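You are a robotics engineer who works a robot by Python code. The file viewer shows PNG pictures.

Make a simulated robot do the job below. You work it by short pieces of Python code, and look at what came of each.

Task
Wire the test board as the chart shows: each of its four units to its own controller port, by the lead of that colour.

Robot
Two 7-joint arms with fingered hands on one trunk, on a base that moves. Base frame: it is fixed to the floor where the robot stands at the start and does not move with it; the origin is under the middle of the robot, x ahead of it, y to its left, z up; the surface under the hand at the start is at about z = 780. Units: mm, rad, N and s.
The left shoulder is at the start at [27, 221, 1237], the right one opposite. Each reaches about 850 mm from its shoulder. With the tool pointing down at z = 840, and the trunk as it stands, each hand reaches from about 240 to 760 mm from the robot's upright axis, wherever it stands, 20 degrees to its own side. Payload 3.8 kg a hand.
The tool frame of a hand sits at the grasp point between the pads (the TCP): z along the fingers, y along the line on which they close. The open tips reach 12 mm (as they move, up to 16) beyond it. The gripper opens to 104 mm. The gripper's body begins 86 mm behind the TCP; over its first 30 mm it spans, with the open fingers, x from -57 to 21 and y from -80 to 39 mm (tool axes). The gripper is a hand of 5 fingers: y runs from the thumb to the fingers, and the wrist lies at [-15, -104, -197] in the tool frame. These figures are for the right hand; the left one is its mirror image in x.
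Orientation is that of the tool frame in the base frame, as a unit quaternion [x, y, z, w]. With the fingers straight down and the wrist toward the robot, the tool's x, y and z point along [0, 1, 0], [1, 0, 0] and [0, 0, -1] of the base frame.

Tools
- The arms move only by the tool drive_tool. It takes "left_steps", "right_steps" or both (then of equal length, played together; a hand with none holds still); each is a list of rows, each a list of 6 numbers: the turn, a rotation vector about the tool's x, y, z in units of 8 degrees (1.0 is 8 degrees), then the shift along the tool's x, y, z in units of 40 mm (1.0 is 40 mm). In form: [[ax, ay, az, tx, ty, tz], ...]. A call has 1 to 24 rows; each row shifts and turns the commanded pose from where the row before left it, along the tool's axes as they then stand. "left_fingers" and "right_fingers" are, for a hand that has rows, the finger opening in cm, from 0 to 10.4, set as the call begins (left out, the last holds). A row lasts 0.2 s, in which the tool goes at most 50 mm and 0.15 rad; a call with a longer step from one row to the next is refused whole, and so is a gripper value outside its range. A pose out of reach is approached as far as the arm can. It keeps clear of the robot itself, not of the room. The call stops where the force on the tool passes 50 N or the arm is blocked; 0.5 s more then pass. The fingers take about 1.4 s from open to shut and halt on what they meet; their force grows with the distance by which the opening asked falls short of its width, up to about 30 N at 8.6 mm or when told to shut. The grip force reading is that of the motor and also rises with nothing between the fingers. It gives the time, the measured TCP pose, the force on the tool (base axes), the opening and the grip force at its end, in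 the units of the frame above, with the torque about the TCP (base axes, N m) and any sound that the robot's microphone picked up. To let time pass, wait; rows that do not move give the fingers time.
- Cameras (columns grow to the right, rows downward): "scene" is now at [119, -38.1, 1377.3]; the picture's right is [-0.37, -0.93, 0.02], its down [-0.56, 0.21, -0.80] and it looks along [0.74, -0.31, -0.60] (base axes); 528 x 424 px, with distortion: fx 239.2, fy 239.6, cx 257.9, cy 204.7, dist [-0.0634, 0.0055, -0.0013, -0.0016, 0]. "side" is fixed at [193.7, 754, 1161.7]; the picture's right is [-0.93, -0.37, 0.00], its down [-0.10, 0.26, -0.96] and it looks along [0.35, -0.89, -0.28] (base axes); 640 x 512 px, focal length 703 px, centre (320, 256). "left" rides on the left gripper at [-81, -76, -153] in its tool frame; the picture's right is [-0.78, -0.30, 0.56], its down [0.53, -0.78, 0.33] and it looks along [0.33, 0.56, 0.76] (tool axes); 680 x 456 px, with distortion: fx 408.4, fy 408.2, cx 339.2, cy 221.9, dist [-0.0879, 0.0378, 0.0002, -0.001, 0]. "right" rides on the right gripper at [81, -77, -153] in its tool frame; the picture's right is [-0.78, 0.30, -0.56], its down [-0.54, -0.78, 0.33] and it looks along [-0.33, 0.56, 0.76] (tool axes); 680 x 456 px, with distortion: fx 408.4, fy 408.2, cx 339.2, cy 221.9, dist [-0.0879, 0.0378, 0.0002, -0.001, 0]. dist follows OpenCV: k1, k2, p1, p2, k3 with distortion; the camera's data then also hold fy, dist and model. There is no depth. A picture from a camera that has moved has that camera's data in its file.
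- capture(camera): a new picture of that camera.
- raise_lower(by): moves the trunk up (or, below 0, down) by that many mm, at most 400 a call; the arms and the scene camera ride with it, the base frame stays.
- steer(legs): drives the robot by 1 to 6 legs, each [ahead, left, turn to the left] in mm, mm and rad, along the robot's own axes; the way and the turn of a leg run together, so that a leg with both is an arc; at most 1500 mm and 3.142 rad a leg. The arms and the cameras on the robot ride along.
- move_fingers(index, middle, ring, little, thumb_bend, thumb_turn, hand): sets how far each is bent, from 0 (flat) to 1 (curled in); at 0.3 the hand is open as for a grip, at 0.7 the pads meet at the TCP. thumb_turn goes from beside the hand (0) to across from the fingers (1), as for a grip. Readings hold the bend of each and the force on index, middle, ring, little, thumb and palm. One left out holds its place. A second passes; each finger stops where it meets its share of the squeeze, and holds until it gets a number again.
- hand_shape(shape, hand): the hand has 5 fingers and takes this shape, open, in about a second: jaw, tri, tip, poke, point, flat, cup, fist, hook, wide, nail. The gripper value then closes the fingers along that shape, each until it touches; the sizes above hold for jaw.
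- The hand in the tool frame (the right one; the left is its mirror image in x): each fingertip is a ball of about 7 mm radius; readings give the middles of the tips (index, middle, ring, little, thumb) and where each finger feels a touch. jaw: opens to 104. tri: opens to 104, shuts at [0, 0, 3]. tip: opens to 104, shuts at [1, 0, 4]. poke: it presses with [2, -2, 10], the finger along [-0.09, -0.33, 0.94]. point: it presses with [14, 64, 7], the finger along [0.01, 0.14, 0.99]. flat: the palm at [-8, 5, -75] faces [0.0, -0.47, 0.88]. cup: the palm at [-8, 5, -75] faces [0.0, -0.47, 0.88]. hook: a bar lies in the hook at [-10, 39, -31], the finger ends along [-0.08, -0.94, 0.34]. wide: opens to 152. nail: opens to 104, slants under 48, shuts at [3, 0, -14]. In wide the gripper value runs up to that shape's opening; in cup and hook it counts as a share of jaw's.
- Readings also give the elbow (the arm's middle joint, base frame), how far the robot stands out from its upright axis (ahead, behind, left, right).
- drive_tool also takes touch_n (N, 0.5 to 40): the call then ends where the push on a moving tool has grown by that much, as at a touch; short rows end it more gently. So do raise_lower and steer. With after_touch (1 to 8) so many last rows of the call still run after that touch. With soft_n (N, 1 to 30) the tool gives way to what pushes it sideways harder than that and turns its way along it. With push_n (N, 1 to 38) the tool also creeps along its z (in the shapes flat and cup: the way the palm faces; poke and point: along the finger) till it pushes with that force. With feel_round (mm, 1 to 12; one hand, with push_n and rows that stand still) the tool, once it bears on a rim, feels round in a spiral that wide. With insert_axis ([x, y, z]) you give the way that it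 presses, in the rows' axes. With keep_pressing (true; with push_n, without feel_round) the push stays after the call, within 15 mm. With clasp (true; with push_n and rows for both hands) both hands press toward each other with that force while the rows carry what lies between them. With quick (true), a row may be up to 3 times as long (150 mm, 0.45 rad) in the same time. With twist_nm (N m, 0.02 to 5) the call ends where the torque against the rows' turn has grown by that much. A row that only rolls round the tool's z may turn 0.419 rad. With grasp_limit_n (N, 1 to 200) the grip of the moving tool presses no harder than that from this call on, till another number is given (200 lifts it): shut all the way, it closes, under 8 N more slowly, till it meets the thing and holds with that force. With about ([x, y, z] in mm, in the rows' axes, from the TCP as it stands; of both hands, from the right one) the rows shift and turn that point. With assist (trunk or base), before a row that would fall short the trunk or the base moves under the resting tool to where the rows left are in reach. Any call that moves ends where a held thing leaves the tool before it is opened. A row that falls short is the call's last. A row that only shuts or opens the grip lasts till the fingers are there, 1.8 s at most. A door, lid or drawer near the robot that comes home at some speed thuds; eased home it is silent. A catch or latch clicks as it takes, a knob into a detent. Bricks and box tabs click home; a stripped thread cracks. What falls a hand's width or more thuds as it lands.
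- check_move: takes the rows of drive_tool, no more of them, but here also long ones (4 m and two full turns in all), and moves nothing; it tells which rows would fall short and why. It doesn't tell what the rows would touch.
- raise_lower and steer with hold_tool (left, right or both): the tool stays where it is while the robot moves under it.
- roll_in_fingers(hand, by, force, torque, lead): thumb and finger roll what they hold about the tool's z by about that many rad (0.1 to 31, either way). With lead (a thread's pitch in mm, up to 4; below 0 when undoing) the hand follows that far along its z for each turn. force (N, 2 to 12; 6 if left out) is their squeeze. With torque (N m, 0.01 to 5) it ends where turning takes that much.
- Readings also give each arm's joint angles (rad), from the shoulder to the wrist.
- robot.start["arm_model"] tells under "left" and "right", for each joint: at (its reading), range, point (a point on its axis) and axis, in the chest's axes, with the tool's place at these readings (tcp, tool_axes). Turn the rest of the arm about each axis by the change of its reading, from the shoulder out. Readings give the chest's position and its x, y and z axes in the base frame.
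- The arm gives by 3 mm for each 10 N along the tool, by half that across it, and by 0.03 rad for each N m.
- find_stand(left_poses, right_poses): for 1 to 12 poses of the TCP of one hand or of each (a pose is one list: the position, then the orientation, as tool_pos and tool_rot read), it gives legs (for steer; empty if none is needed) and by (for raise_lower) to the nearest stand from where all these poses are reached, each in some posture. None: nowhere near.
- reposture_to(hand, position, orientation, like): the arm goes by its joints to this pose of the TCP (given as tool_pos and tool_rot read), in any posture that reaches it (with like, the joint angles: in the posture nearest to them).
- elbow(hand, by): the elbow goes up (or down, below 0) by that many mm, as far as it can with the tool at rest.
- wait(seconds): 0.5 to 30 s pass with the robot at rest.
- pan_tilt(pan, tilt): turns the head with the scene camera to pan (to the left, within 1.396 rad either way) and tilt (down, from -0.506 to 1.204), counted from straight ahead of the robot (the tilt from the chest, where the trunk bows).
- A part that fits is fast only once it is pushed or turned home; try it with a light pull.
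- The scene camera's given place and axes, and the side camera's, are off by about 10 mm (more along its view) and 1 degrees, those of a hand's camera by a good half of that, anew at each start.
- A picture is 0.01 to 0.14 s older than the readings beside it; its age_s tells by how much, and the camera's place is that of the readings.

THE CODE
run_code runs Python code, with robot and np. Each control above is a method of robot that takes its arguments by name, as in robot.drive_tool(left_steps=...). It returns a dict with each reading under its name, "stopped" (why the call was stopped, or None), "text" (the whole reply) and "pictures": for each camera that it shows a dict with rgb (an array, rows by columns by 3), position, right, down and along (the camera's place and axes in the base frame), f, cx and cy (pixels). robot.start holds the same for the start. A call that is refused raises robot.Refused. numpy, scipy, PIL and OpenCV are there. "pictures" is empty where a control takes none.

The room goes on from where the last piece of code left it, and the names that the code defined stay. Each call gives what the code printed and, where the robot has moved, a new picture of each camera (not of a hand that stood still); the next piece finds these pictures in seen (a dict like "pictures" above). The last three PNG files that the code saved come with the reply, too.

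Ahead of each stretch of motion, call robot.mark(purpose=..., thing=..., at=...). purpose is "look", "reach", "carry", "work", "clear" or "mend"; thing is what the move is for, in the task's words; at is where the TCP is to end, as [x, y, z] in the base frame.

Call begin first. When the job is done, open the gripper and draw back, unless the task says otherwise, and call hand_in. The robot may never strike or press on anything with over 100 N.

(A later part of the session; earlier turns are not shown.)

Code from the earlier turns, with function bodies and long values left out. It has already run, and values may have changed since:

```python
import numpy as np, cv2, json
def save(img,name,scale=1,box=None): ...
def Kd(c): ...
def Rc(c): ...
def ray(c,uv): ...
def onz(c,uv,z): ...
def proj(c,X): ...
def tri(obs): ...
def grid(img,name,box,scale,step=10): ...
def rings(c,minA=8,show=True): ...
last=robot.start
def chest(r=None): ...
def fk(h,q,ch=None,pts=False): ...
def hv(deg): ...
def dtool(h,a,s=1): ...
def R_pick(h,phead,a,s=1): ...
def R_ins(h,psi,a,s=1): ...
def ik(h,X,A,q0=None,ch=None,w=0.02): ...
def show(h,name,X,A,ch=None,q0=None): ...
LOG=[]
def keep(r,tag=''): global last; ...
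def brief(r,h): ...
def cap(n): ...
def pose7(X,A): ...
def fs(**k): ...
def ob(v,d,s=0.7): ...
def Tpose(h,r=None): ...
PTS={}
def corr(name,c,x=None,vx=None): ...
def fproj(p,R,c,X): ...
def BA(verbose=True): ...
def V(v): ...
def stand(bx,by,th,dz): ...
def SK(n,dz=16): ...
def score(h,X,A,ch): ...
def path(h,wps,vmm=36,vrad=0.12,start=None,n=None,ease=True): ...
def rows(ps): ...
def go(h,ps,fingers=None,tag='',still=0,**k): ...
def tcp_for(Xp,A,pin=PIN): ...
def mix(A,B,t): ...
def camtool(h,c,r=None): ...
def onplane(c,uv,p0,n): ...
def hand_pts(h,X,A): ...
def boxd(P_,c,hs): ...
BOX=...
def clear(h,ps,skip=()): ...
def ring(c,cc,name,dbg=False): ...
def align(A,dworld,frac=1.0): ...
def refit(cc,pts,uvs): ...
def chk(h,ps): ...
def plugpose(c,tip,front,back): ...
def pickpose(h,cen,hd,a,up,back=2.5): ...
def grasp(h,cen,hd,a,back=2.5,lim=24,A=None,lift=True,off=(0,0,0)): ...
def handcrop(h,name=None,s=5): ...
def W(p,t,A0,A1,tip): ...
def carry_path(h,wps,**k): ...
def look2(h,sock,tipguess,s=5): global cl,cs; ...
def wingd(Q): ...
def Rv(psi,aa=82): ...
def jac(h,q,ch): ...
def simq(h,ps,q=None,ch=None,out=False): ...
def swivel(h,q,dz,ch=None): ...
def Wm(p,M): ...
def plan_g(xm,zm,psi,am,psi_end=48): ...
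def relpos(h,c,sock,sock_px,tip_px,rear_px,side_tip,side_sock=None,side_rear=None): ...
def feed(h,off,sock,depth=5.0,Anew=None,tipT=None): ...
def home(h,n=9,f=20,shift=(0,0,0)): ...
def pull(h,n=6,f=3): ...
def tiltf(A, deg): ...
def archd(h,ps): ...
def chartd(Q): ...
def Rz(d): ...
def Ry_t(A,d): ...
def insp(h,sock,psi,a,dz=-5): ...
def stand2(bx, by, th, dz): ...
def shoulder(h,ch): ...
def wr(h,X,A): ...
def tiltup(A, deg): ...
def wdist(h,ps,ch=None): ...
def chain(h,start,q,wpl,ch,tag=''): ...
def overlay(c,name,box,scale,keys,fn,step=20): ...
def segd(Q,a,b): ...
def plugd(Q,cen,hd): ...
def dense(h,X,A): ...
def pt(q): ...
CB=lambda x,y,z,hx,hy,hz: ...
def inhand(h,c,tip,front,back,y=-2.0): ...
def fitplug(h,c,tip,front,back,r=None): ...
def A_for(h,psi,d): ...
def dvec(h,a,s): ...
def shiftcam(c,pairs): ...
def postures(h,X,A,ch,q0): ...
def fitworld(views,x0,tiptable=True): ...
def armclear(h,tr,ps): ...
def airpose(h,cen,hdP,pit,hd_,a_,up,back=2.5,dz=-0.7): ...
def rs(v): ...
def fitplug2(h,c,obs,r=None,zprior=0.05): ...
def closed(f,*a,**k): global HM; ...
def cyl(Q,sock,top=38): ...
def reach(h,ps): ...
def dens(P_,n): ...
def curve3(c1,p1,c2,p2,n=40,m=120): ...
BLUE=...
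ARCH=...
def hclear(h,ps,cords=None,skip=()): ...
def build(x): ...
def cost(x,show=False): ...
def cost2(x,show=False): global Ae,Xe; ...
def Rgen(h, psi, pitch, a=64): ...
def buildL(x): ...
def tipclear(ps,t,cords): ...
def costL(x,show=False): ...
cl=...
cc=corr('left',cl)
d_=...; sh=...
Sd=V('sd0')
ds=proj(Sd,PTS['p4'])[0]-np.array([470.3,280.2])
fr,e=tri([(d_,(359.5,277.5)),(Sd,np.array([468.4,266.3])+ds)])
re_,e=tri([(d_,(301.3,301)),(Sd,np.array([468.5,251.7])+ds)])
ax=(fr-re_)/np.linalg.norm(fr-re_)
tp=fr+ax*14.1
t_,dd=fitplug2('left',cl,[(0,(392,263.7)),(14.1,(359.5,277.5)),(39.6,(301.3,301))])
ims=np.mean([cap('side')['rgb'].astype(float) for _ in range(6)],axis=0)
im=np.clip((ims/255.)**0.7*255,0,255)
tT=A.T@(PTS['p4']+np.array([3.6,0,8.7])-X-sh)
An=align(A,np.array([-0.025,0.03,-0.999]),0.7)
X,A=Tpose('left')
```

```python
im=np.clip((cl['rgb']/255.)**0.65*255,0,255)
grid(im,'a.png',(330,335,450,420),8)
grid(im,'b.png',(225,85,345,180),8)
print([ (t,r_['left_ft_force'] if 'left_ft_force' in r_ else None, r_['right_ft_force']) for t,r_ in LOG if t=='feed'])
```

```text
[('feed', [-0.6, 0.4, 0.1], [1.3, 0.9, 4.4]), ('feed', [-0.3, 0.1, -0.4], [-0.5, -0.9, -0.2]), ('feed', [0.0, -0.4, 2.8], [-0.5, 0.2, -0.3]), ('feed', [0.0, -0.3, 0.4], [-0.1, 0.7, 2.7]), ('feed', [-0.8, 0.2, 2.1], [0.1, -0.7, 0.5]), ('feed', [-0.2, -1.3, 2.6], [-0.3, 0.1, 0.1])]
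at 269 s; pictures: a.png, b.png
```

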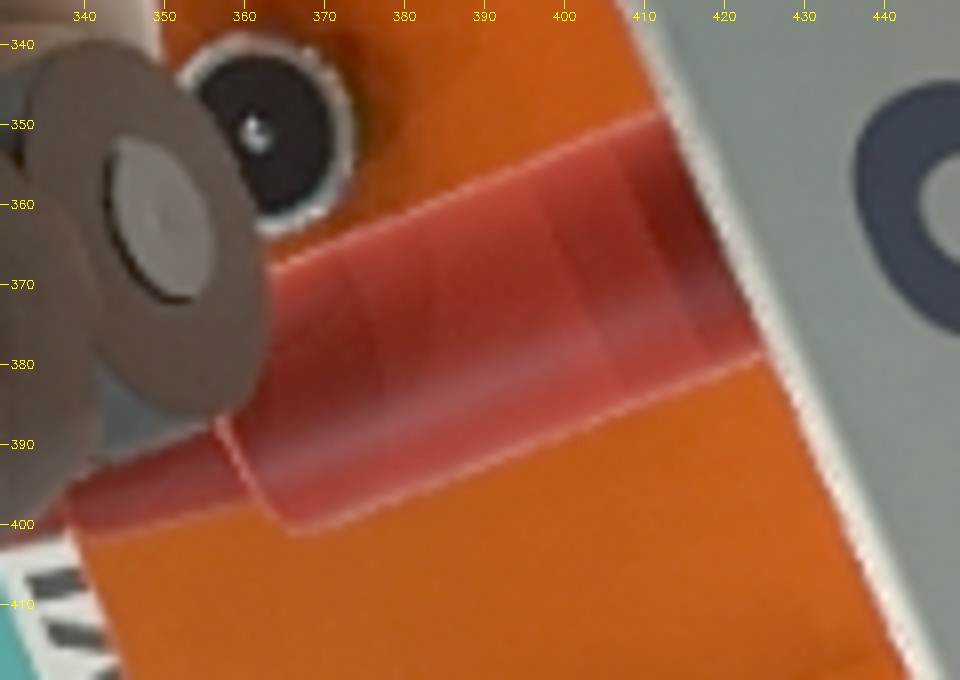

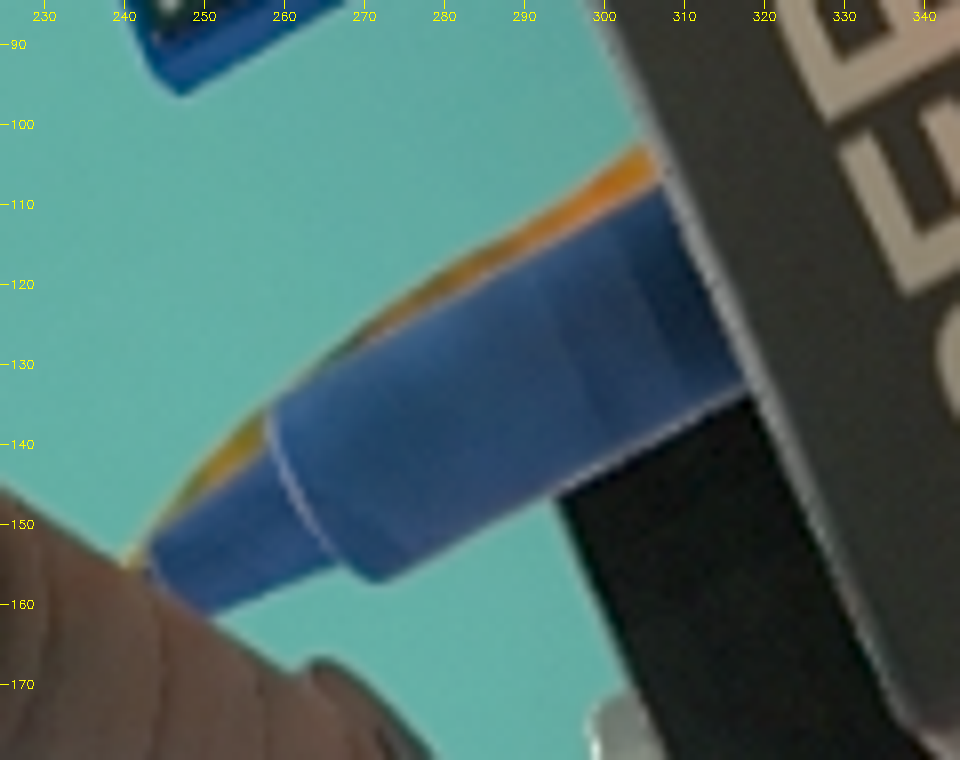

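```python
cc=corr('left',cl)
d2,sh2=shiftcam(cc,[(PTS['p3']+[0,0,2],(419,363.3)),(PTS['p3']+[0,0,25.6],(361.5,386)),(PTS['servo']+[0,0,2],(313,120.2)),(PTS['servo']+[0,0,25.6],(265,146))])
fr,e=tri([(d2,(358.6,277.5)),(Sd,np.array([470.6,273.3])+ds)]); print('front',fr-PTS['p4'],e)
re_,e=tri([(d2,(301.3,302)),(Sd,np.array([471.0,258.7])+ds)]); print('rear',re_-PTS['p4'],e)
ax=(fr-re_)/np.linalg.norm(fr-re_); print(ax.round(3).tolist(), fr+ax*14.1-PTS['p4'])
```

```text
shift [-1.2  0.8 -2.9] res [-0.9  0.9  0.  -0.1 -0.4 -0.2  1.5 -0.8]
front [ 0.4 -0.8 10.9] [0.7, 0.7]
rear [ 0.7 -1.  36.5] [0.1, 0.1]
[-0.011, 0.005, -1.0] [ 0.3 -0.8 -3.2]
at 269 s; pictures: none, as the robot has not moved
```

```python
r=home('left',n=10,f=20,shift=(0,0.3,0))
X,A=Tpose('left'); look2('left','p4',X+A@tT)
```

```text
home t 271.3 None F [-0.3, 2.5, 17.5] [17.9, 0.1, 0.0, 0.0, 19.6, 0.0] moved [ -0.1   0.2 -15.4] ['heard: snap']
hand px: tip guess [387.9 263.9] socket [355.5 281.5] | side px: tip [470.4 289.1] socket [470.1 280.6]
at 271 s; pictures: scene, left, side, a.png, b.png
```

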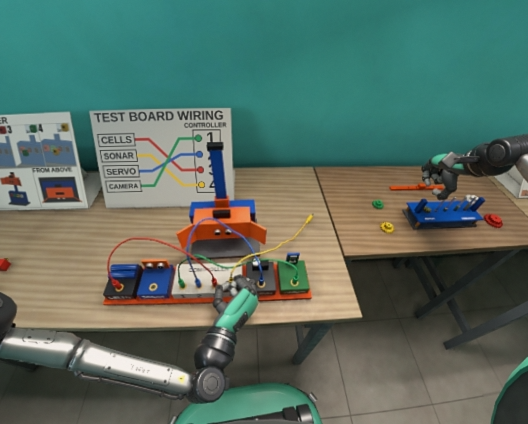

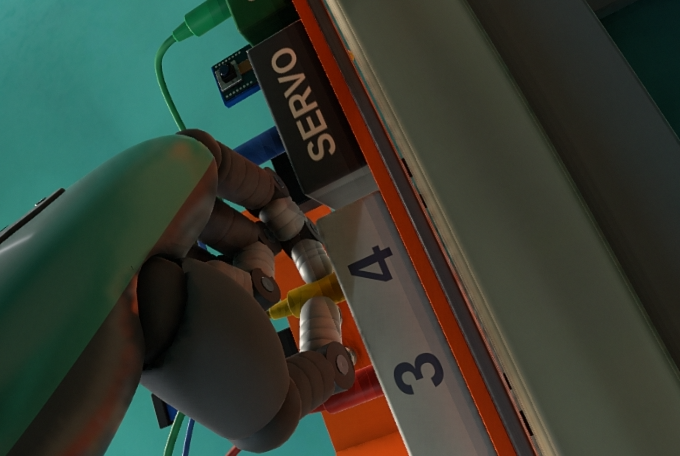

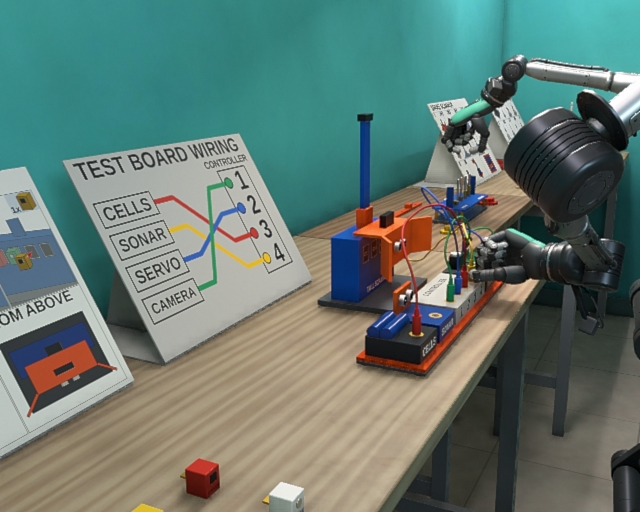

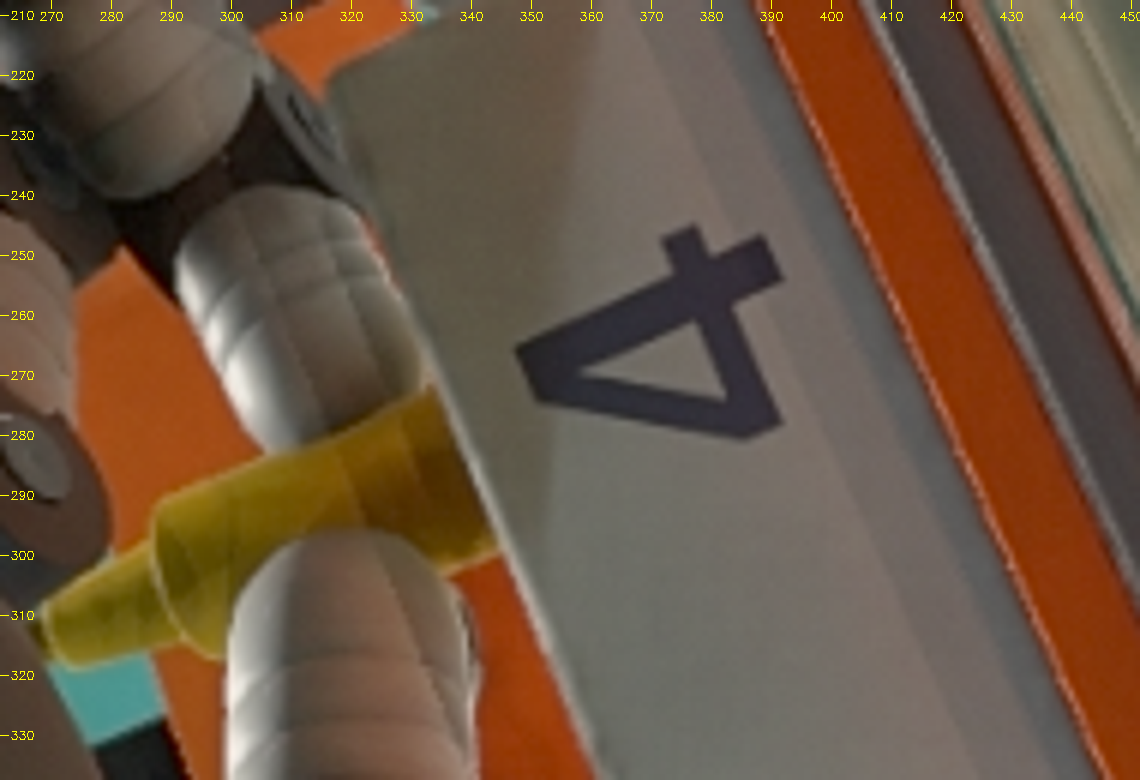

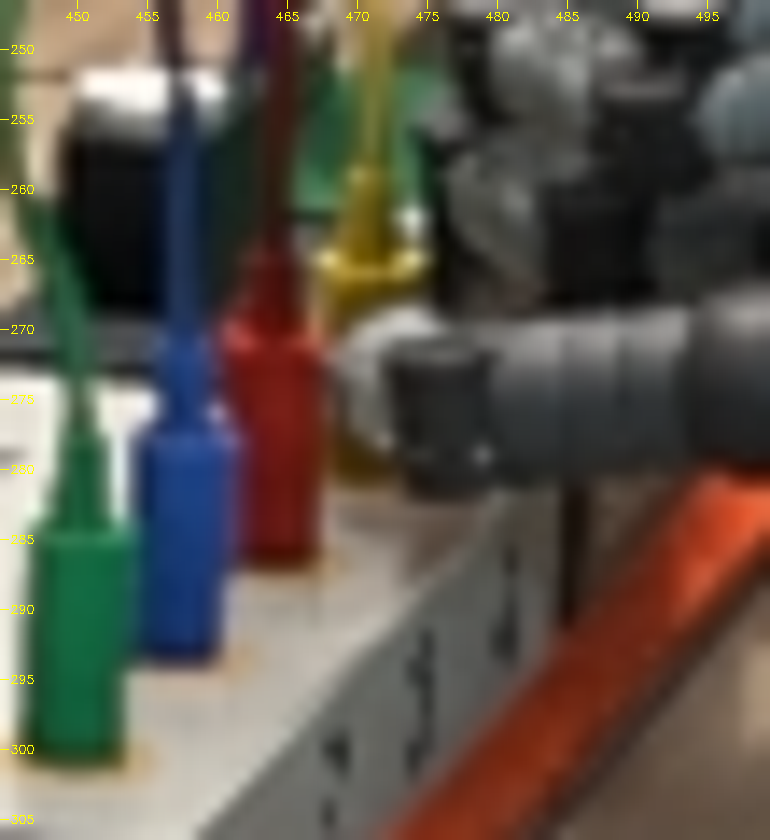

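```python
r=pull('left',n=6,f=2.5)
X,A=Tpose('left'); look2('left','p4',X+A@tT)
print([(t,r_['time_s'],r_['left_ft_force'],r_['right_ft_force']) for t,r_ in LOG if t=='pull'])
```

```text
pull t 272.8 None F [-0.7, 0.7, -3.5] [19.3, 0.1, 0.0, 0.0, 19.5, 0.0] moved [0.7 1.  5.2] []
hand px: tip guess [384.6 262.2] socket [362.5 272.1] | side px: tip [470.  286.2] socket [470.1 280.6]
[('pull', 34.4, [0.3, 1.0, 4.8], [0.7, 0.1, -0.6]), ('pull', 35.7, [-0.1, 0.6, -1.6], [-0.3, -1.2, 0.0]), ('pull', 111.2, [0.9, 0.2, 0.8], [-2.0, 1.3, -4.9]), ('pull', 152.6, [0.5, -0.7, -0.6], [-1.9, -1.3, -4.7]), ('pull', 189.7, [-0.5, -0.9, -4.7], [0.0, -0.5, -0.3]), ('pull', 228.1, [-0.4, 1.1, -0.4], [-1.2, 0.8, -5.2]), ('pull', 250.0, [-3.7, 0.8, -2.7], [-0.2, 0.7, 0.5]), ('pull', 272.8, [-0.7, 0.7, -3.5], [0.7, 0.8, 0.5])]
at 273 s; pictures: scene, left, side, a.png, b.png
```

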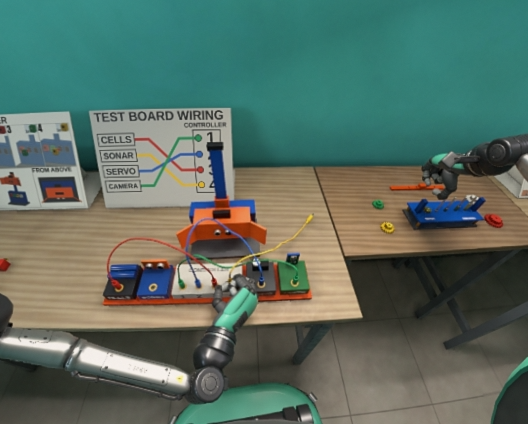

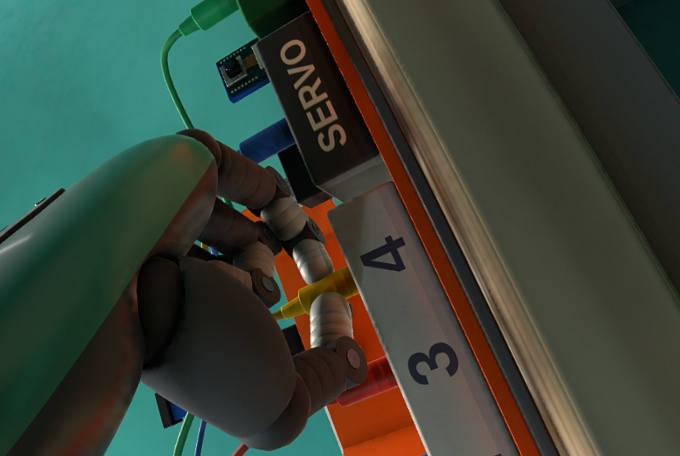

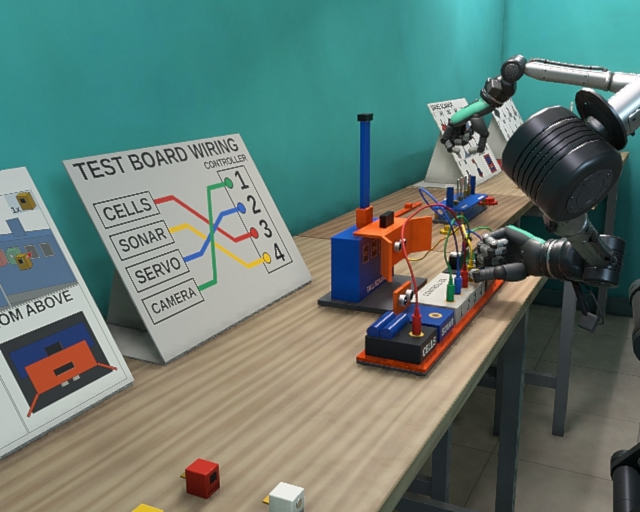

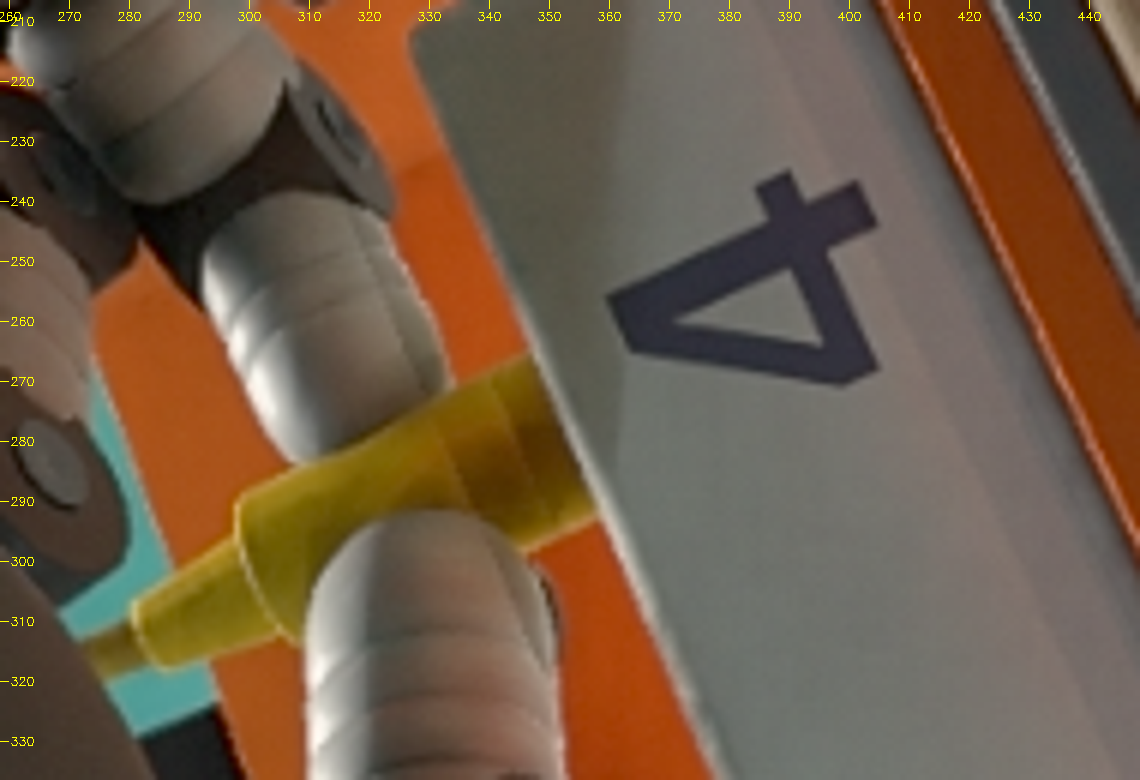

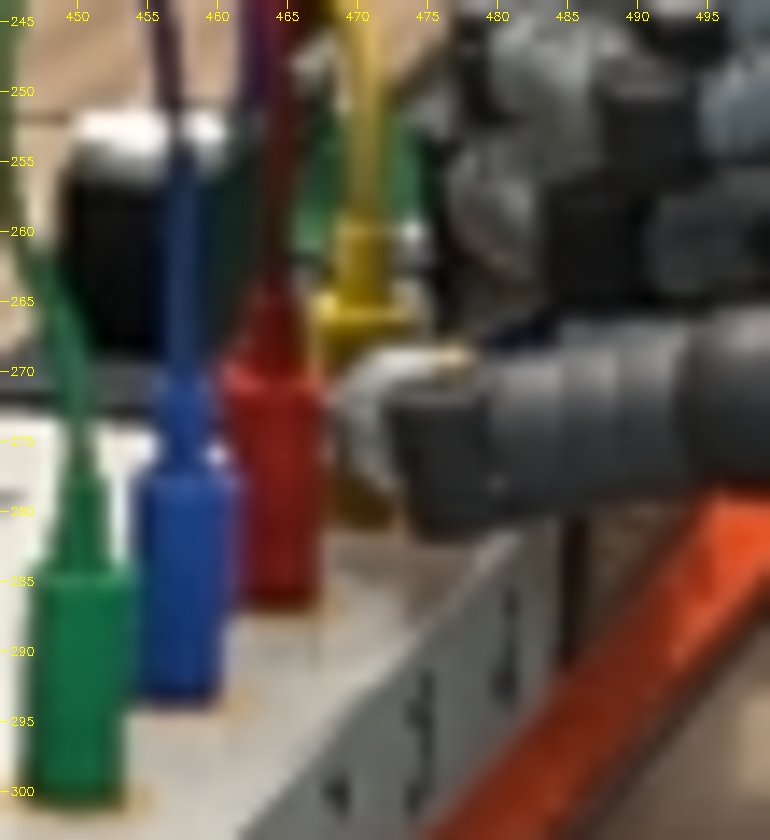

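```python
csn=cap('scene'); ims=np.mean([cap('scene')['rgb'].astype(float) for _ in range(5)],axis=0)
grid(ims,'a.png',(285,200,330,245),20,5)
grid(ims,'b.png',(90,195,330,320),5,10)
print(last['stands out'], last['trunk travel left (down, up)'], last['left_elbow'], last['right_elbow'])
for t,r_ in LOG:
    if r_.get('stopped'): print(t,r_['time_s'],r_['stopped'][:60],r_['left_elbow'],r_['robot x, y, heading'])
print({k:(np.round(v[0]).tolist(),np.round(v[1]).tolist()) for k,v in BOX.items()})
```

```text
[552.0, 375.0, 395.0, 589.0] [-313.0, 143.0] [232.0, -28.1, 1060.8] [62.4, -838.3, 1119.5]
touch gR 6.2 stopped in row 6 (left hand): the force on the tool changed  [225.5, 183.5, 1024.1] [-1.7, 1.6, -0.001]
carry gR 9.2 stopped in row 3 (left hand): the held thing left the tool;  [235.1, 203.1, 1034.4] [-1.7, 1.6, -0.001]
insert gR 30.9 stopped in row 6 (left hand): the force on the tool changed  [186.9, 118.9, 1013.7] [-1.7, 1.6, -0.001]
carry gL 55.2 stopped in row 24 (right hand): the held thing left the tool [32.7, 472.0, 1088.2] [-1.7, 1.6, -0.001]
lower 120.1 the arm was blocked (left forearm on something outside, left [40.3, 457.2, 934.3] [-1.7, 1.6, -0.001]
elbow 121.0 stopped (left hand): the arm was blocked; the commanded pose [39.7, 455.3, 938.2] [-1.8, 1.6, -0.001]
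lower 129.4 the arm was blocked (no touch is felt); the commanded pose i [36.7, 462.1, 946.8] [-1.8, 1.6, -0.001]
{'table': ([582.0, -92.0, 760.0], [255.0, 590.0, 21.0]), 'board': ([404, -303, 800], [38, 240, 20]), 'sonarbr': ([446, -181, 837], [6, 32, 19]), 'batt': ([440, -100, 827], [20, 28, 8]), 'servo': ([415, -428, 833], [10, 18, 14]), 'pcb': ([412, -511, 845], [6, 18, 25]), 'scan': ([556, -351, 838], [32, 78, 56]), 'scanhead': ([525, -343, 872], [25, 79, 31]), 'wingL': ([495, -255, 872], [14, 16, 33]), 'wingR': ([481, -437, 871], [15, 14, 32]), 'mast': ([562, -355, 990], [10, 18, 100]), 'scanbase': ([540, -352, 784], [66.0, 95.0, 4.0]), 'plate': ([401, -303, 785], [50, 247, 5]), 'redC': ([402.0, -97.0, 838.0], [6.0, 6.0, 19.0]), 'grP1': ([389.0, -246.0, 838.0], [6.0, 6.0, 19.0]), 'grCam': ([365.0, -510.0, 838.0], [6.0, 6.0, 19.0]), 'servobox': ([390.0, -432.0, 804.0], [37.0, 33.0, 15.0]), 'blS': ([373.0, -430.0, 838.0], [6.0, 6.0, 19.0]), 'blP2': ([386.0, -284.0, 838.0], [6.0, 6.0, 19.0]), 'redP3': ([382.0, -322.0, 838.0], [6.0, 6.0, 19.0])}
at 273 s; pictures: a.png, b.png
```

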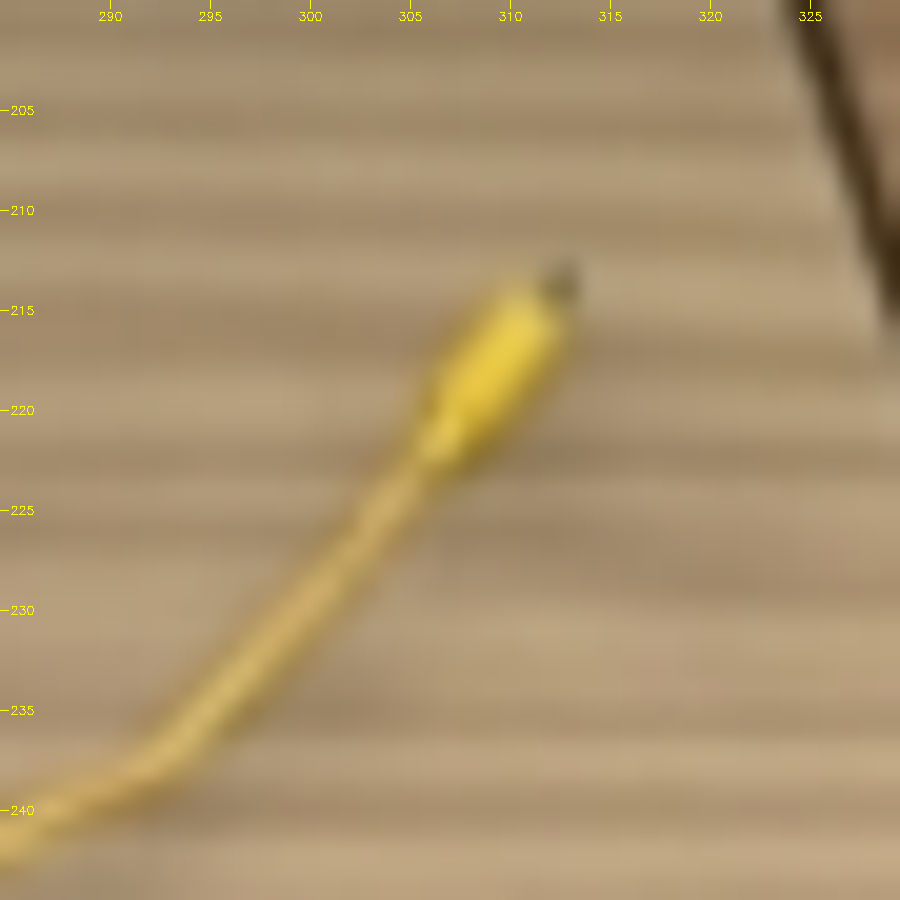

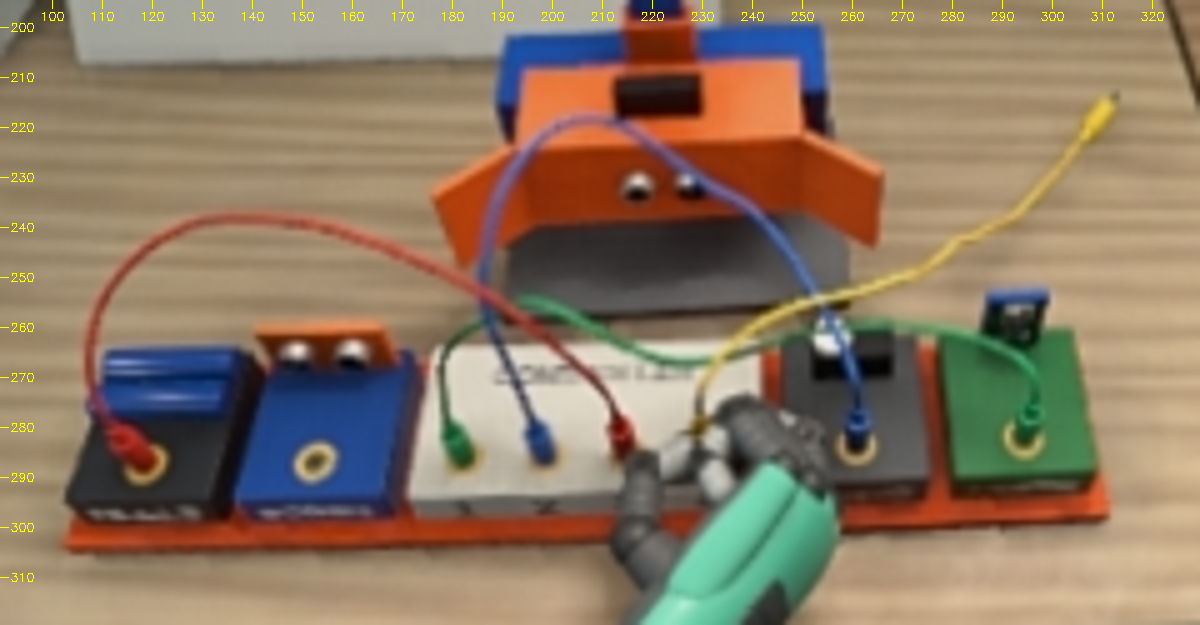

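```python
cs_=corr('scene',csn)
for s,u in (('sonar',(152.3,286.8)),('cells',(118,286.7)),('servo',(261,283.8)),('camera',(294.3,282.3))): print(s,proj(cs_,PTS[s])[0],u)
ds_,sh_=shiftcam(cs_,[(PTS['sonar'],(152.3,286.8)),(PTS['cells'],(118,286.7)),(PTS['servo'],(261,283.8)),(PTS['camera'],(294.3,282.3))])
for z in (786.5,792,798): print(z,onz(ds_,(309.3,217.9),z),onz(ds_,(307.3,220.7),z))
print(onz(ds_,(312.7,213.3),782.5))
cenY,hdY,pitY=fitworld([(ds_,[(26.5,(312.8,213.2)),(12.7,(311.2,215.4)),(-12.7,(307.3,220.6)),(-23,(305.5,222.8))])],[600,-620,790,-35,10])
for hd_,a_ in ((-20,62),(-30,62),(-30,70),(-35,78),(-20,78)):
    Xp,Ap=pickpose('right',cenY,hd_,a_,0); print(hd_,a_,Xp,wr('right',Xp,Ap),wdist('right',[(Xp,Ap)]))
print(shoulder('right',chest()))
print([(t,r_['time_s'],np.round(r_['right_tool_pos']).tolist(),np.round(r_['left_tool_pos']).tolist(),r_['chest position']) for t,r_ in LOG if 190<r_['time_s']<262])
```

```text
sonar [153.1 286.6] (152.3, 286.8)
cells [119.3 287.2] (118, 286.7)
servo [261.  283.2] (261, 283.8)
camera [294.3 281.9] (294.3, 282.3)
shift [ 1.1 -1.  -1.5] res [ 0.2 -0.   0.5  0.7 -0.3 -0.4 -0.3 -0.2]
786.5 [ 582.3 -616.6  786.5] [ 572.  -607.1  786.5]
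792 [ 577.8 -614.3  792. ] [ 567.6 -604.9  792. ]
798 [ 573.  -611.8  798. ] [ 562.9 -602.5  798. ]
[ 602.9 -634.9  782.5]
[ 581.4 -615.7  786.6  -44.1   -0.4] res [ 0.2 -0.2 -0.2  0.2 -0.1  0.   0.1 -0.1  0. ]
-20 62 [ 583.4 -617.5  774.1] [ 519.6 -483.7  941. ] (583, 583)
-30 62 [ 583.1 -617.9  774.1] [ 543.5 -474.9  941. ] (605, 605)
-30 70 [ 581.4 -616.9  773.5] [ 562.8 -486.1  953.5] (614, 614)
-35 78 [ 579.6 -615.7  773.2] [ 593.7 -498.6  962.8] (635, 635)
-20 78 [ 579.7 -616.2  773.2] [ 563.  -499.4  962.8] (608, 608)
[  27.  -573.8 1239.4]
[('clear L', 196.4, [573.0, -635.0, 956.0], [482.0, -102.0, 1022.0], [-57.4, -353.8, 1242.4]), ('steer', 198.1, [616.0, -634.0, 956.0], [527.0, -101.0, 1021.0], [-13.9, -352.9, 1241.7]), ('lower', 199.8, [617.0, -634.0, 862.0], [525.0, -102.0, 928.0], [12.4, -353.5, 1145.6]), ('pre blueF', 201.5, [630.0, -634.0, 798.0], [525.0, -101.0, 925.0], [12.8, -353.5, 1145.7]), ('down', 202.4, [632.0, -634.0, 777.0], [525.0, -101.0, 925.0], [12.9, -353.5, 1145.7]), ('shut', 204.5, [632.0, -634.0, 778.0], [525.0, -101.0, 925.0], [12.9, -353.5, 1145.7]), ('ease', 206.2, [632.0, -634.0, 776.0], [525.0, -101.0, 925.0], [12.7, -353.4, 1145.7]), ('press', 207.2, [632.0, -634.0, 776.0], [525.0, -101.0, 925.0], [12.6, -353.4, 1145.7]), ('press', 208.5, [632.0, -633.0, 774.0], [525.0, -101.0, 925.0], [12.5, -353.4, 1145.7]), ('shut', 210.7, [632.0, -631.0, 774.0], [525.0, -101.0, 926.0], [12.3, -353.2, 1145.7]), ('lift blueF', 213.7, [555.0, -610.0, 856.0], [525.0, -101.0, 925.0], [12.9, -353.4, 1145.7]), ('raise', 215.4, [555.0, -610.0, 950.0], [525.0, -100.0, 1019.0], [-13.2, -352.5, 1244.0]), ('carry blueF', 220.7, [363.0, -387.0, 943.0], [525.0, -100.0, 1021.0], [-13.5, -352.5, 1244.1]), ('carry blueF', 223.1, [394.0, -284.0, 864.0], [526.0,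 -100.0, 1021.0], [-13.4, -352.5, 1244.1]), ('feed', 224.4, [395.0, -281.0, 847.0], [525.0, -100.0, 1021.0], [-13.7, -352.4, 1244.1]), ('home', 226.7, [395.0, -279.0, 832.0], [525.0, -101.0, 1020.0], [-15.5, -353.1, 1243.4]), ('pull', 228.1, [396.0, -281.0, 840.0], [526.0, -99.0, 1021.0], [-12.6, -352.6, 1243.3]), ('home', 229.5, [396.0, -279.0, 833.0], [524.0, -101.0, 1021.0], [-15.4, -353.7, 1242.7]), ('clear R', 234.9, [491.0, -889.0, 956.0], [642.0, -135.0, 798.0], [-14.3, -353.1, 1243.0]), ('down', 236.0, [491.0, -889.0, 955.0], [639.0, -138.0, 776.0], [-14.0, -353.2, 1243.0]), ('press', 237.1, [491.0, -889.0, 955.0], [640.0, -138.0, 773.0], [-14.4, -353.4, 1243.0]), ('shut', 238.6, [491.0, -889.0, 955.0], [640.0, -137.0, 772.0], [-14.4, -353.4, 1243.0]), ('carry redR', 243.7, [491.0, -889.0, 955.0], [344.0, -322.0, 870.0], [-14.0, -353.2, 1242.8]), ('carry redR', 244.9, [491.0, -889.0, 955.0], [392.0, -314.0, 859.0], [-14.0, -353.4, 1242.7]), ('feed', 246.4, [491.0, -889.0, 955.0], [391.0, -316.0, 844.0], [-14.3, -353.3, 1242.8]), ('home', 248.7, [490.0, -889.0, 958.0], [390.0, -315.0, 828.0], [-16.6, -353.6, 1241.2]), ('pull', 250.0, [491.0, -890.0, 956.0], [391.0, -314.0, 834.0], [-14.8, -353.1, 1242.0]), ('to yellow', 255.9, [492.0, -888.0, 956.0], [348.0, -628.0, 799.0], [-13.5, -353.9, 1242.6]), ('down', 257.0, [492.0, -889.0, 956.0], [345.0, -627.0, 776.0], [-13.3, -354.0, 1242.6]), ('press', 258.1, [492.0, -888.0, 957.0], [344.0, -624.0, 774.0], [-13.8, -353.6, 1242.7]), ('shut', 259.6, [492.0, -889.0, 956.0], [345.0, -624.0, 772.0], [-13.5, -353.9, 1242.7])]
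at 273 s; pictures: none, as the robot has not moved
```

```python
ims=np.mean([cap('side')['rgb'].astype(float) for _ in range(5)],axis=0)
im=np.clip((ims/255.)**0.8*255,0,255)
grid(im,'a.png',(385,185,505,345),7,10)
```

```text
at 273 s; pictures: a.png
```

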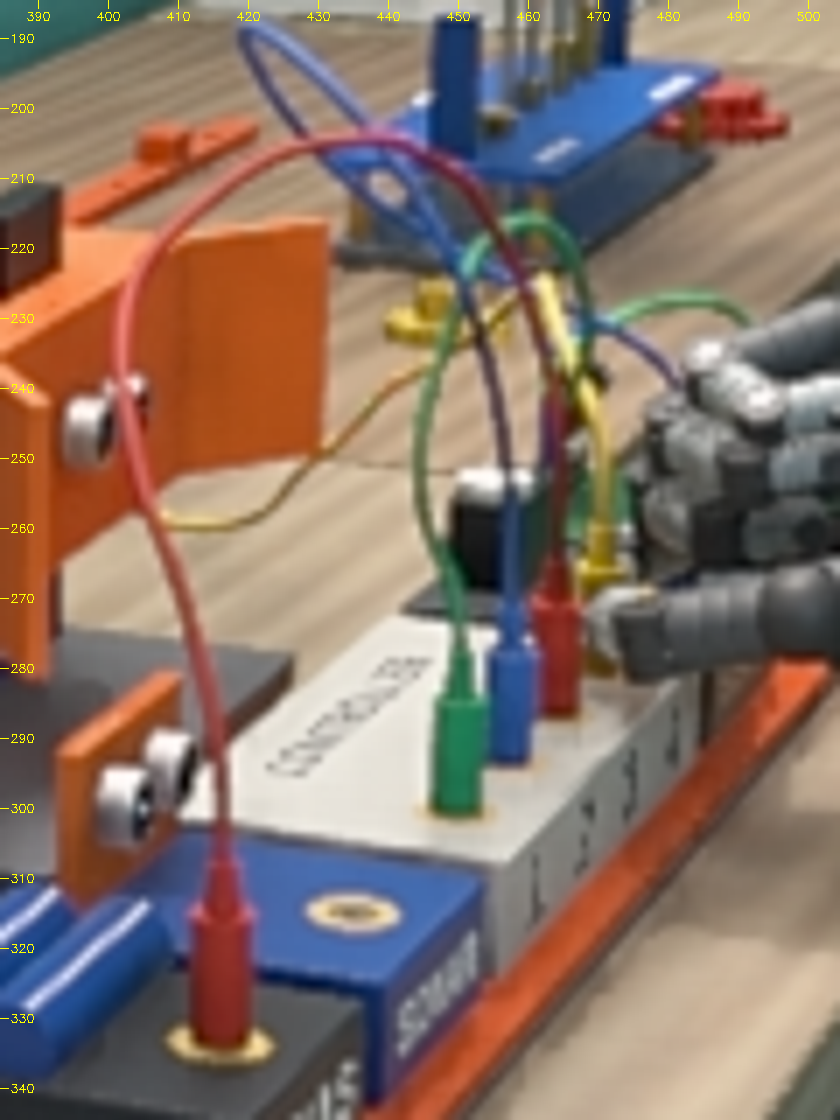

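```python
RED=curve3(ds_,[(111.5,279),(108.5,273),(107.8,263),(110,253),(116,245),(126,239.5),(140,238),(155,240.5),(170,245.5),(185,252.5),(197,259.5),(206,267),(211.5,274),(213,278)],
           Sd,[(416.4,307),(416,293),(412,274),(405.5,257),(402,238),(404,224),(412,213.5),(425,205.5),(438,204),(449,209),(457,220),(462,233),(464.3,248),(464.3,265)])
print(RED[::3].round())
YEL=curve3(ds_,[(229.5,279),(230.5,272),(235,264.5),(243,258),(255,254),(272,249.5),(282,243),(292,238),(299,230.5)],
           Sd,[(470.6,259),(470.3,248),(466,236),(462,225),(459,226),(452,232),(440,239),(423,257),(407,259)])
print(YEL[::3].round())
print(BLUE[::3].round()); print(ARCH[::3].round())
```

```text
max gap 2.0 len 371
[[ 404.  -97.  857.]
 [ 410. -104.  895.]
 [ 423. -113.  919.]
 [ 433. -129.  938.]
 [ 437. -152.  951.]
 [ 429. -181.  965.]
 [ 421. -206.  970.]
 [ 415. -228.  968.]
 [ 407. -249.  963.]
 [ 400. -268.  955.]
 [ 394. -285.  940.]
 [ 389. -301.  923.]
 [ 385. -315.  895.]
 [ 383. -323.  855.]]
max gap 4.0 len 330
[[ 378. -359.  855.]
 [ 382. -363.  874.]
 [ 389. -372.  886.]
 [ 395. -383.  893.]
 [ 400. -396.  898.]
 [ 404. -411.  897.]
 [ 408. -426.  896.]
 [ 414. -442.  892.]
 [ 421. -459.  884.]
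 [ 438. -478.  868.]
 [ 458. -498.  852.]
 [ 488. -525.  819.]
 [ 515. -550.  796.]
 [ 541. -572.  785.]]
[[ 386. -282.  855.]
 [ 387. -279.  900.]
 [ 391. -279.  938.]
 [ 399. -287.  965.]
 [ 409. -300.  983.]
 [ 419. -317.  993.]
 [ 425. -338.  992.]
 [ 425. -358.  980.]
 [ 423. -378.  965.]
 [ 421. -399.  948.]
 [ 413. -417.  930.]
 [ 400. -424.  910.]
 [ 383. -428.  889.]
 [ 373. -429.  856.]]
[[ 390. -247.  857.]
 [ 398. -253.  890.]
 [ 396. -276.  915.]
 [ 382. -302.  936.]
 [ 373. -320.  929.]
 [ 369. -338.  912.]
 [ 372. -358.  892.]
 [ 381. -381.  880.]
 [ 390. -405.  877.]
 [ 395. -430.  877.]
 [ 391. -454.  883.]
 [ 386. -478.  882.]
 [ 377. -500.  878.]
 [ 364. -508.  858.]]
at 273 s; pictures: none, as the robot has not moved
```

```python
BOX['yelP4']=(PTS['p4']+[0,0,19],np.array([6,6,19.]))
def dcurve(C,n=120):
    s=np.r_[0,np.cumsum(np.linalg.norm(np.diff(C,axis=0),axis=1))]; t=np.linspace(0,s[-1],n)
    return np.array([np.interp(t,s,C[:,k]) for k in range(3)]).T
CD={'red':dcurve(RED),'blue':dcurve(BLUE),'green':dcurve(ARCH),'yel':dcurve(YEL)}
def cclear(h,ps,names=('red','blue','green','yel')):
    out={}
    for i,(X_,A_) in enumerate(ps):
        Q,r_=dense(h,X_,A_)
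        for n in names:
            d=(np.linalg.norm(Q[:,None]-CD[n][None],axis=2).min(1)-r_-1.7); j=d.argmin()
            if n not in out or d[j]<out[n][0]: out[n]=(round(float(d[j])),i,int(j))
    print('cords',out)
X,A=Tpose('left'); zb=A[:,2].copy(); zb[2]=0; zb/=np.linalg.norm(zb); print(X,zb,wr('left',X,A))
b1=(X-zb*11+[0,0,1],A); b2=(X-zb*26+[0,0,6],tiltup(A,3))
wpsL=[(np.array([345,-340,875.]),A_for('left',-88,dvec('left',68,0))),(np.array([345,-220,945.]),A_for('left',-95,dvec('left',60,0))),(np.array([440,-20,1030.]),A_for('left',-80,dvec('left',55,0)))]
psL=[(X,A),b1,b2]+path('left',wpsL,start=b2)[1:]
print(len(psL)-1); clear('left',psL); cclear('left',psL); chk('left',psL); tr=simq('left',psL,out=True); print([wr('left',*p).round().tolist() for p in psL[::2]])
Xq,Aq=pickpose('right',cenY,-25,65,26)
psR=path('right',[(np.array([560,-680,900.]),mix(Tpose('right')[1],Aq,0.7)),(Xq,Aq)])
print(len(psR)-1); clear('right',psR); cclear('right',psR); chk('right',psR+[pickpose('right',cenY,-25,65,-2)]); tr=simq('right',psR,out=True); print(wdist('right',psR+[pickpose('right',cenY,-25,65,-2)])); armclear('right',tr,psR)
```

```text
[ 389.4 -357.3  836.6] [1.  0.2 0. ] [ 178.1 -303.6  884.9]
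16
{'board': (8, 0, 4), 'servobox': (11, 0, 1), 'blS': (1, 0, 2), 'redP3': (8, 0, 5), 'yelP4': (1, 0, 4)}
cords {'red': (18, 0, 27), 'blue': (13, 0, 2), 'green': (7, 0, 13), 'yel': (8, 0, 8)}
16 rows: left hand would fall short: row 9, 10 (row 9: joint 4 at its end (1 is at the shoulder); short by 20.0 mm and 0.017 rad; another posture of the arm reaches the last pose; with assist the robot looks for a place from which the rows are in reach)
end q [0.63, 1.92, -1.01, 2.26, 0.14, 0.12, 0.18] elbow [  -2.  151. 1313.] max err 23 max j2 1.92 min margin 0.00
[[178.0, -304.0, 885.0], [156.0, -309.0, 901.0], [157.0, -266.0, 942.0], [174.0, -198.0, 998.0], [187.0, -126.0, 1042.0], [193.0, -68.0, 1080.0], [212.0, -20.0, 1112.0], [244.0, 25.0, 1139.0], [271.0, 56.0, 1155.0]]
18
{}
cords {'red': (189, 18, 17), 'blue': (93, 18, 17), 'green': (124, 18, 43), 'yel': (32, 18, 12)}
19 rows: every row is in reach
end q [0.7, 0.01, -0.37, 0.9, -0.52, -1.67, 2.42] elbow [ 224. -566. 1022.] max err 0 max j2 1.12 min margin 0.25
(428, 598)
arm {'wingR': 39}
at 273 s; pictures: scene, side
```

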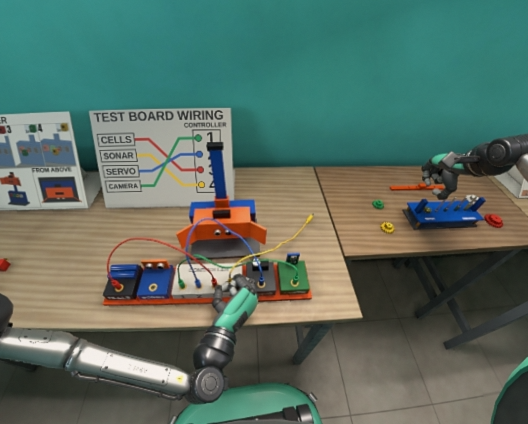

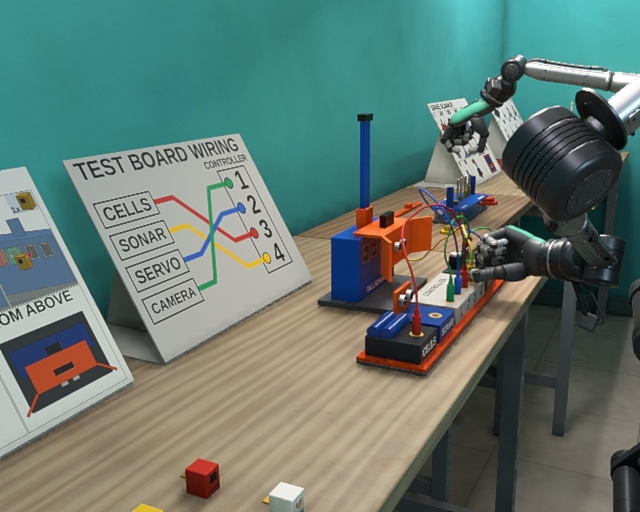

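```python
wpsL=[(np.array([345,-335,868.]),A_for('left',-88,dvec('left',72,0))),(np.array([352,-190,890.]),A_for('left',-92,dvec('left',70,0))),(np.array([385,-20,925.]),A_for('left',-85,dvec('left',65,0))),(np.array([500,20,1020.]),A_for('left',-80,dvec('left',58,0)))]
psL=[(X,A),b1,b2]+path('left',wpsL,start=b2)[1:]
print(len(psL)-1); clear('left',psL[2:]); cclear('left',psL[2:]); chk('left',psL); tr=simq('left',psL,out=True); print(wdist('left',psL),[wr('left',*p).round().tolist() for p in psL[::2]]); armclear('left',tr,psL)
# right: pick then carry
for hd_,a_ in ((-25,65),(-20,65),(-25,70)):
    print('---',hd_,a_)
    Xq,Aq=pickpose('right',cenY,hd_,a_,26); Pg=pickpose('right',cenY,hd_,a_,-1)
    psR=path('right',[(np.array([560,-680,900.]),mix(Tpose('right')[1],Aq,0.7)),(Xq,Aq)])+[Pg]
    tr=simq('right',psR,out=True); q0=tr[-1][0]; clear('right',[Pg]); print(wdist('right',[Pg]))
    tR=np.array([28,-2,-2.]); AS=A_for('right',98,dvec('right',a_,0)); XS=tcp_for(PTS['sonar']+[0,0,14],AS,tR)
    wps=[(np.array([550,-605,860.]),R_pick('right',25,80)),(np.array([480,-550,950.]),R_pick('right',95,100)),(np.array([370,-470,960.]),A_for('right',75,dvec('right',a_-20,0))),(np.array([335,-330,925.]),A_for('right',95,dvec('right',a_-5,0))),(XS+[-40,-5,18],AS)]
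    psC=[Pg,(Pg[0]+[0,0,7],Pg[1])]+path('right',wps,start=(Pg[0]+[0,0,17],Pg[1]))
    print(len(psC)); tr=simq('right',psC+[(XS,AS),(XS-[0,0,30],AS)],q=q0,out=True); print(wdist('right',psC)); closed(clear,'right',psC[3:]+[(XS,AS),(XS-[0,0,28],AS)]); closed(cclear,'right',psC+[(XS,AS),(XS-[0,0,28],AS)],('red','blue','green')); armclear('right',tr,psC)
    print([wr('right',*p).round().tolist() for p in psC[::4]])
```

```text
19
{'board': (17, 0, 0), 'servobox': (18, 0, 1), 'blS': (19, 0, 2), 'yelP4': (18, 0, 0)}
cords {'red': (38, 0, 26), 'blue': (24, 0, 23), 'green': (31, 0, 39), 'yel': (26, 0, 4)}
19 rows: every row is in reach
end q [0.15, 1.83, -0.57, 1.99, -2.71, -0.23, 3.0] elbow [  46.  155. 1301.] max err 3 max j2 1.84 min margin 0.00
(310, 422) [[178.0, -304.0, 885.0], [156.0, -309.0, 901.0], [154.0, -258.0, 934.0], [164.0, -183.0, 956.0], [172.0, -109.0, 966.0], [178.0, -43.0, 981.0], [186.0, 18.0, 997.0], [206.0, 70.0, 1024.0], [256.0, 91.0, 1075.0], [312.0, 95.0, 1126.0]]
arm {}
--- -25 65
end q [0.73, -0.01, -0.37, 0.76, -0.52, -1.58, 2.48] elbow [ 230. -560. 1028.] max err 0 max j2 1.12 min margin 0.25
{'table': (-1, 0, 4), 'scanhead': (24, 0, 17), 'wingR': (20, 0, 17)}
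(597, 597)
43
end q [0.33, 0.18, -1.19, 1.61, -0.46, -0.46, -0.46] elbow [ 116. -598.  961.] max err 33 max j2 1.17 min margin 0.00
(232, 597)
{'table': (21, 0, 4), 'board': (5, 41, 0), 'grP1': (9, 41, 6)}
cords {'red': (39, 43, 9), 'blue': (44, 40, 5), 'green': (18, 44, 6)}
arm {'scan': 31, 'scanhead': 28, 'wingR': 24}
[[539.0, -482.0, 945.0], [520.0, -490.0, 979.0], [478.0, -516.0, 1026.0], [444.0, -534.0, 1068.0], [408.0, -538.0, 1110.0], [380.0, -540.0, 1143.0], [325.0, -535.0, 1137.0], [265.0, -540.0, 1123.0], [222.0, -538.0, 1111.0], [182.0, -466.0, 1051.0], [195.0, -348.0, 993.0]]
--- -20 65
end q [0.66, 0.02, -0.39, 0.87, -0.51, -1.56, 2.41] elbow [ 217. -569. 1015.] max err 0 max j2 1.12 min margin 0.29
{'table': (-1, 0, 4), 'wingR': (15, 0, 17)}
(587, 587)
42
end q [0.33, 0.18, -1.19, 1.61, -0.46, -0.46, -0.45] elbow [ 116. -598.  961.] max err 33 max j2 1.16 min margin 0.00
(232, 587)
{'table': (22, 0, 4), 'board': (5, 40, 0), 'grP1': (9, 40, 6)}
cords {'red': (39, 42, 9), 'blue': (44, 39, 5), 'green': (18, 43, 6)}
arm {'scan': 35, 'scanhead': 32, 'wingR': 20}
[[527.0, -486.0, 945.0], [509.0, -495.0, 982.0], [472.0, -522.0, 1034.0], [436.0, -535.0, 1077.0], [401.0, -538.0, 1119.0], [375.0, -540.0, 1146.0], [311.0, -536.0, 1134.0], [253.0, -541.0, 1120.0], [210.0, -533.0, 1102.0], [181.0, -442.0, 1034.0], [206.0, -318.0, 979.0]]
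--- -25 70
end q [0.79, -0.01, -0.38, 0.68, -0.45, -1.6, 2.43] elbow [ 243. -559. 1041.] max err 0 max j2 1.12 min margin 0.21
{'table': (-1, 0, 4)}
(604, 604)
43
end q [0.29, 0.18, -1.19, 1.59, -0.7, -0.41, -0.31] elbow [ 107. -598.  958.] max err 35 max j2 1.18 min margin 0.00
(231, 604)
{'table': (21, 0, 4), 'board': (5, 41, 0), 'grP1': (11, 41, 6)}
cords {'red': (42, 43, 2), 'blue': (45, 40, 5), 'green': (20, 43, 29)}
arm {'scanhead': 38}
[[552.0, -488.0, 953.0], [530.0, -494.0, 986.0], [481.0, -517.0, 1030.0], [442.0, -535.0, 1070.0], [406.0, -538.0, 1113.0], [379.0, -540.0, 1144.0], [319.0, -532.0, 1134.0], [256.0, -535.0, 1116.0], [210.0, -535.0, 1100.0], [172.0, -467.0, 1037.0], [186.0, -349.0, 979.0]]
at 273 s; pictures: scene, side
```

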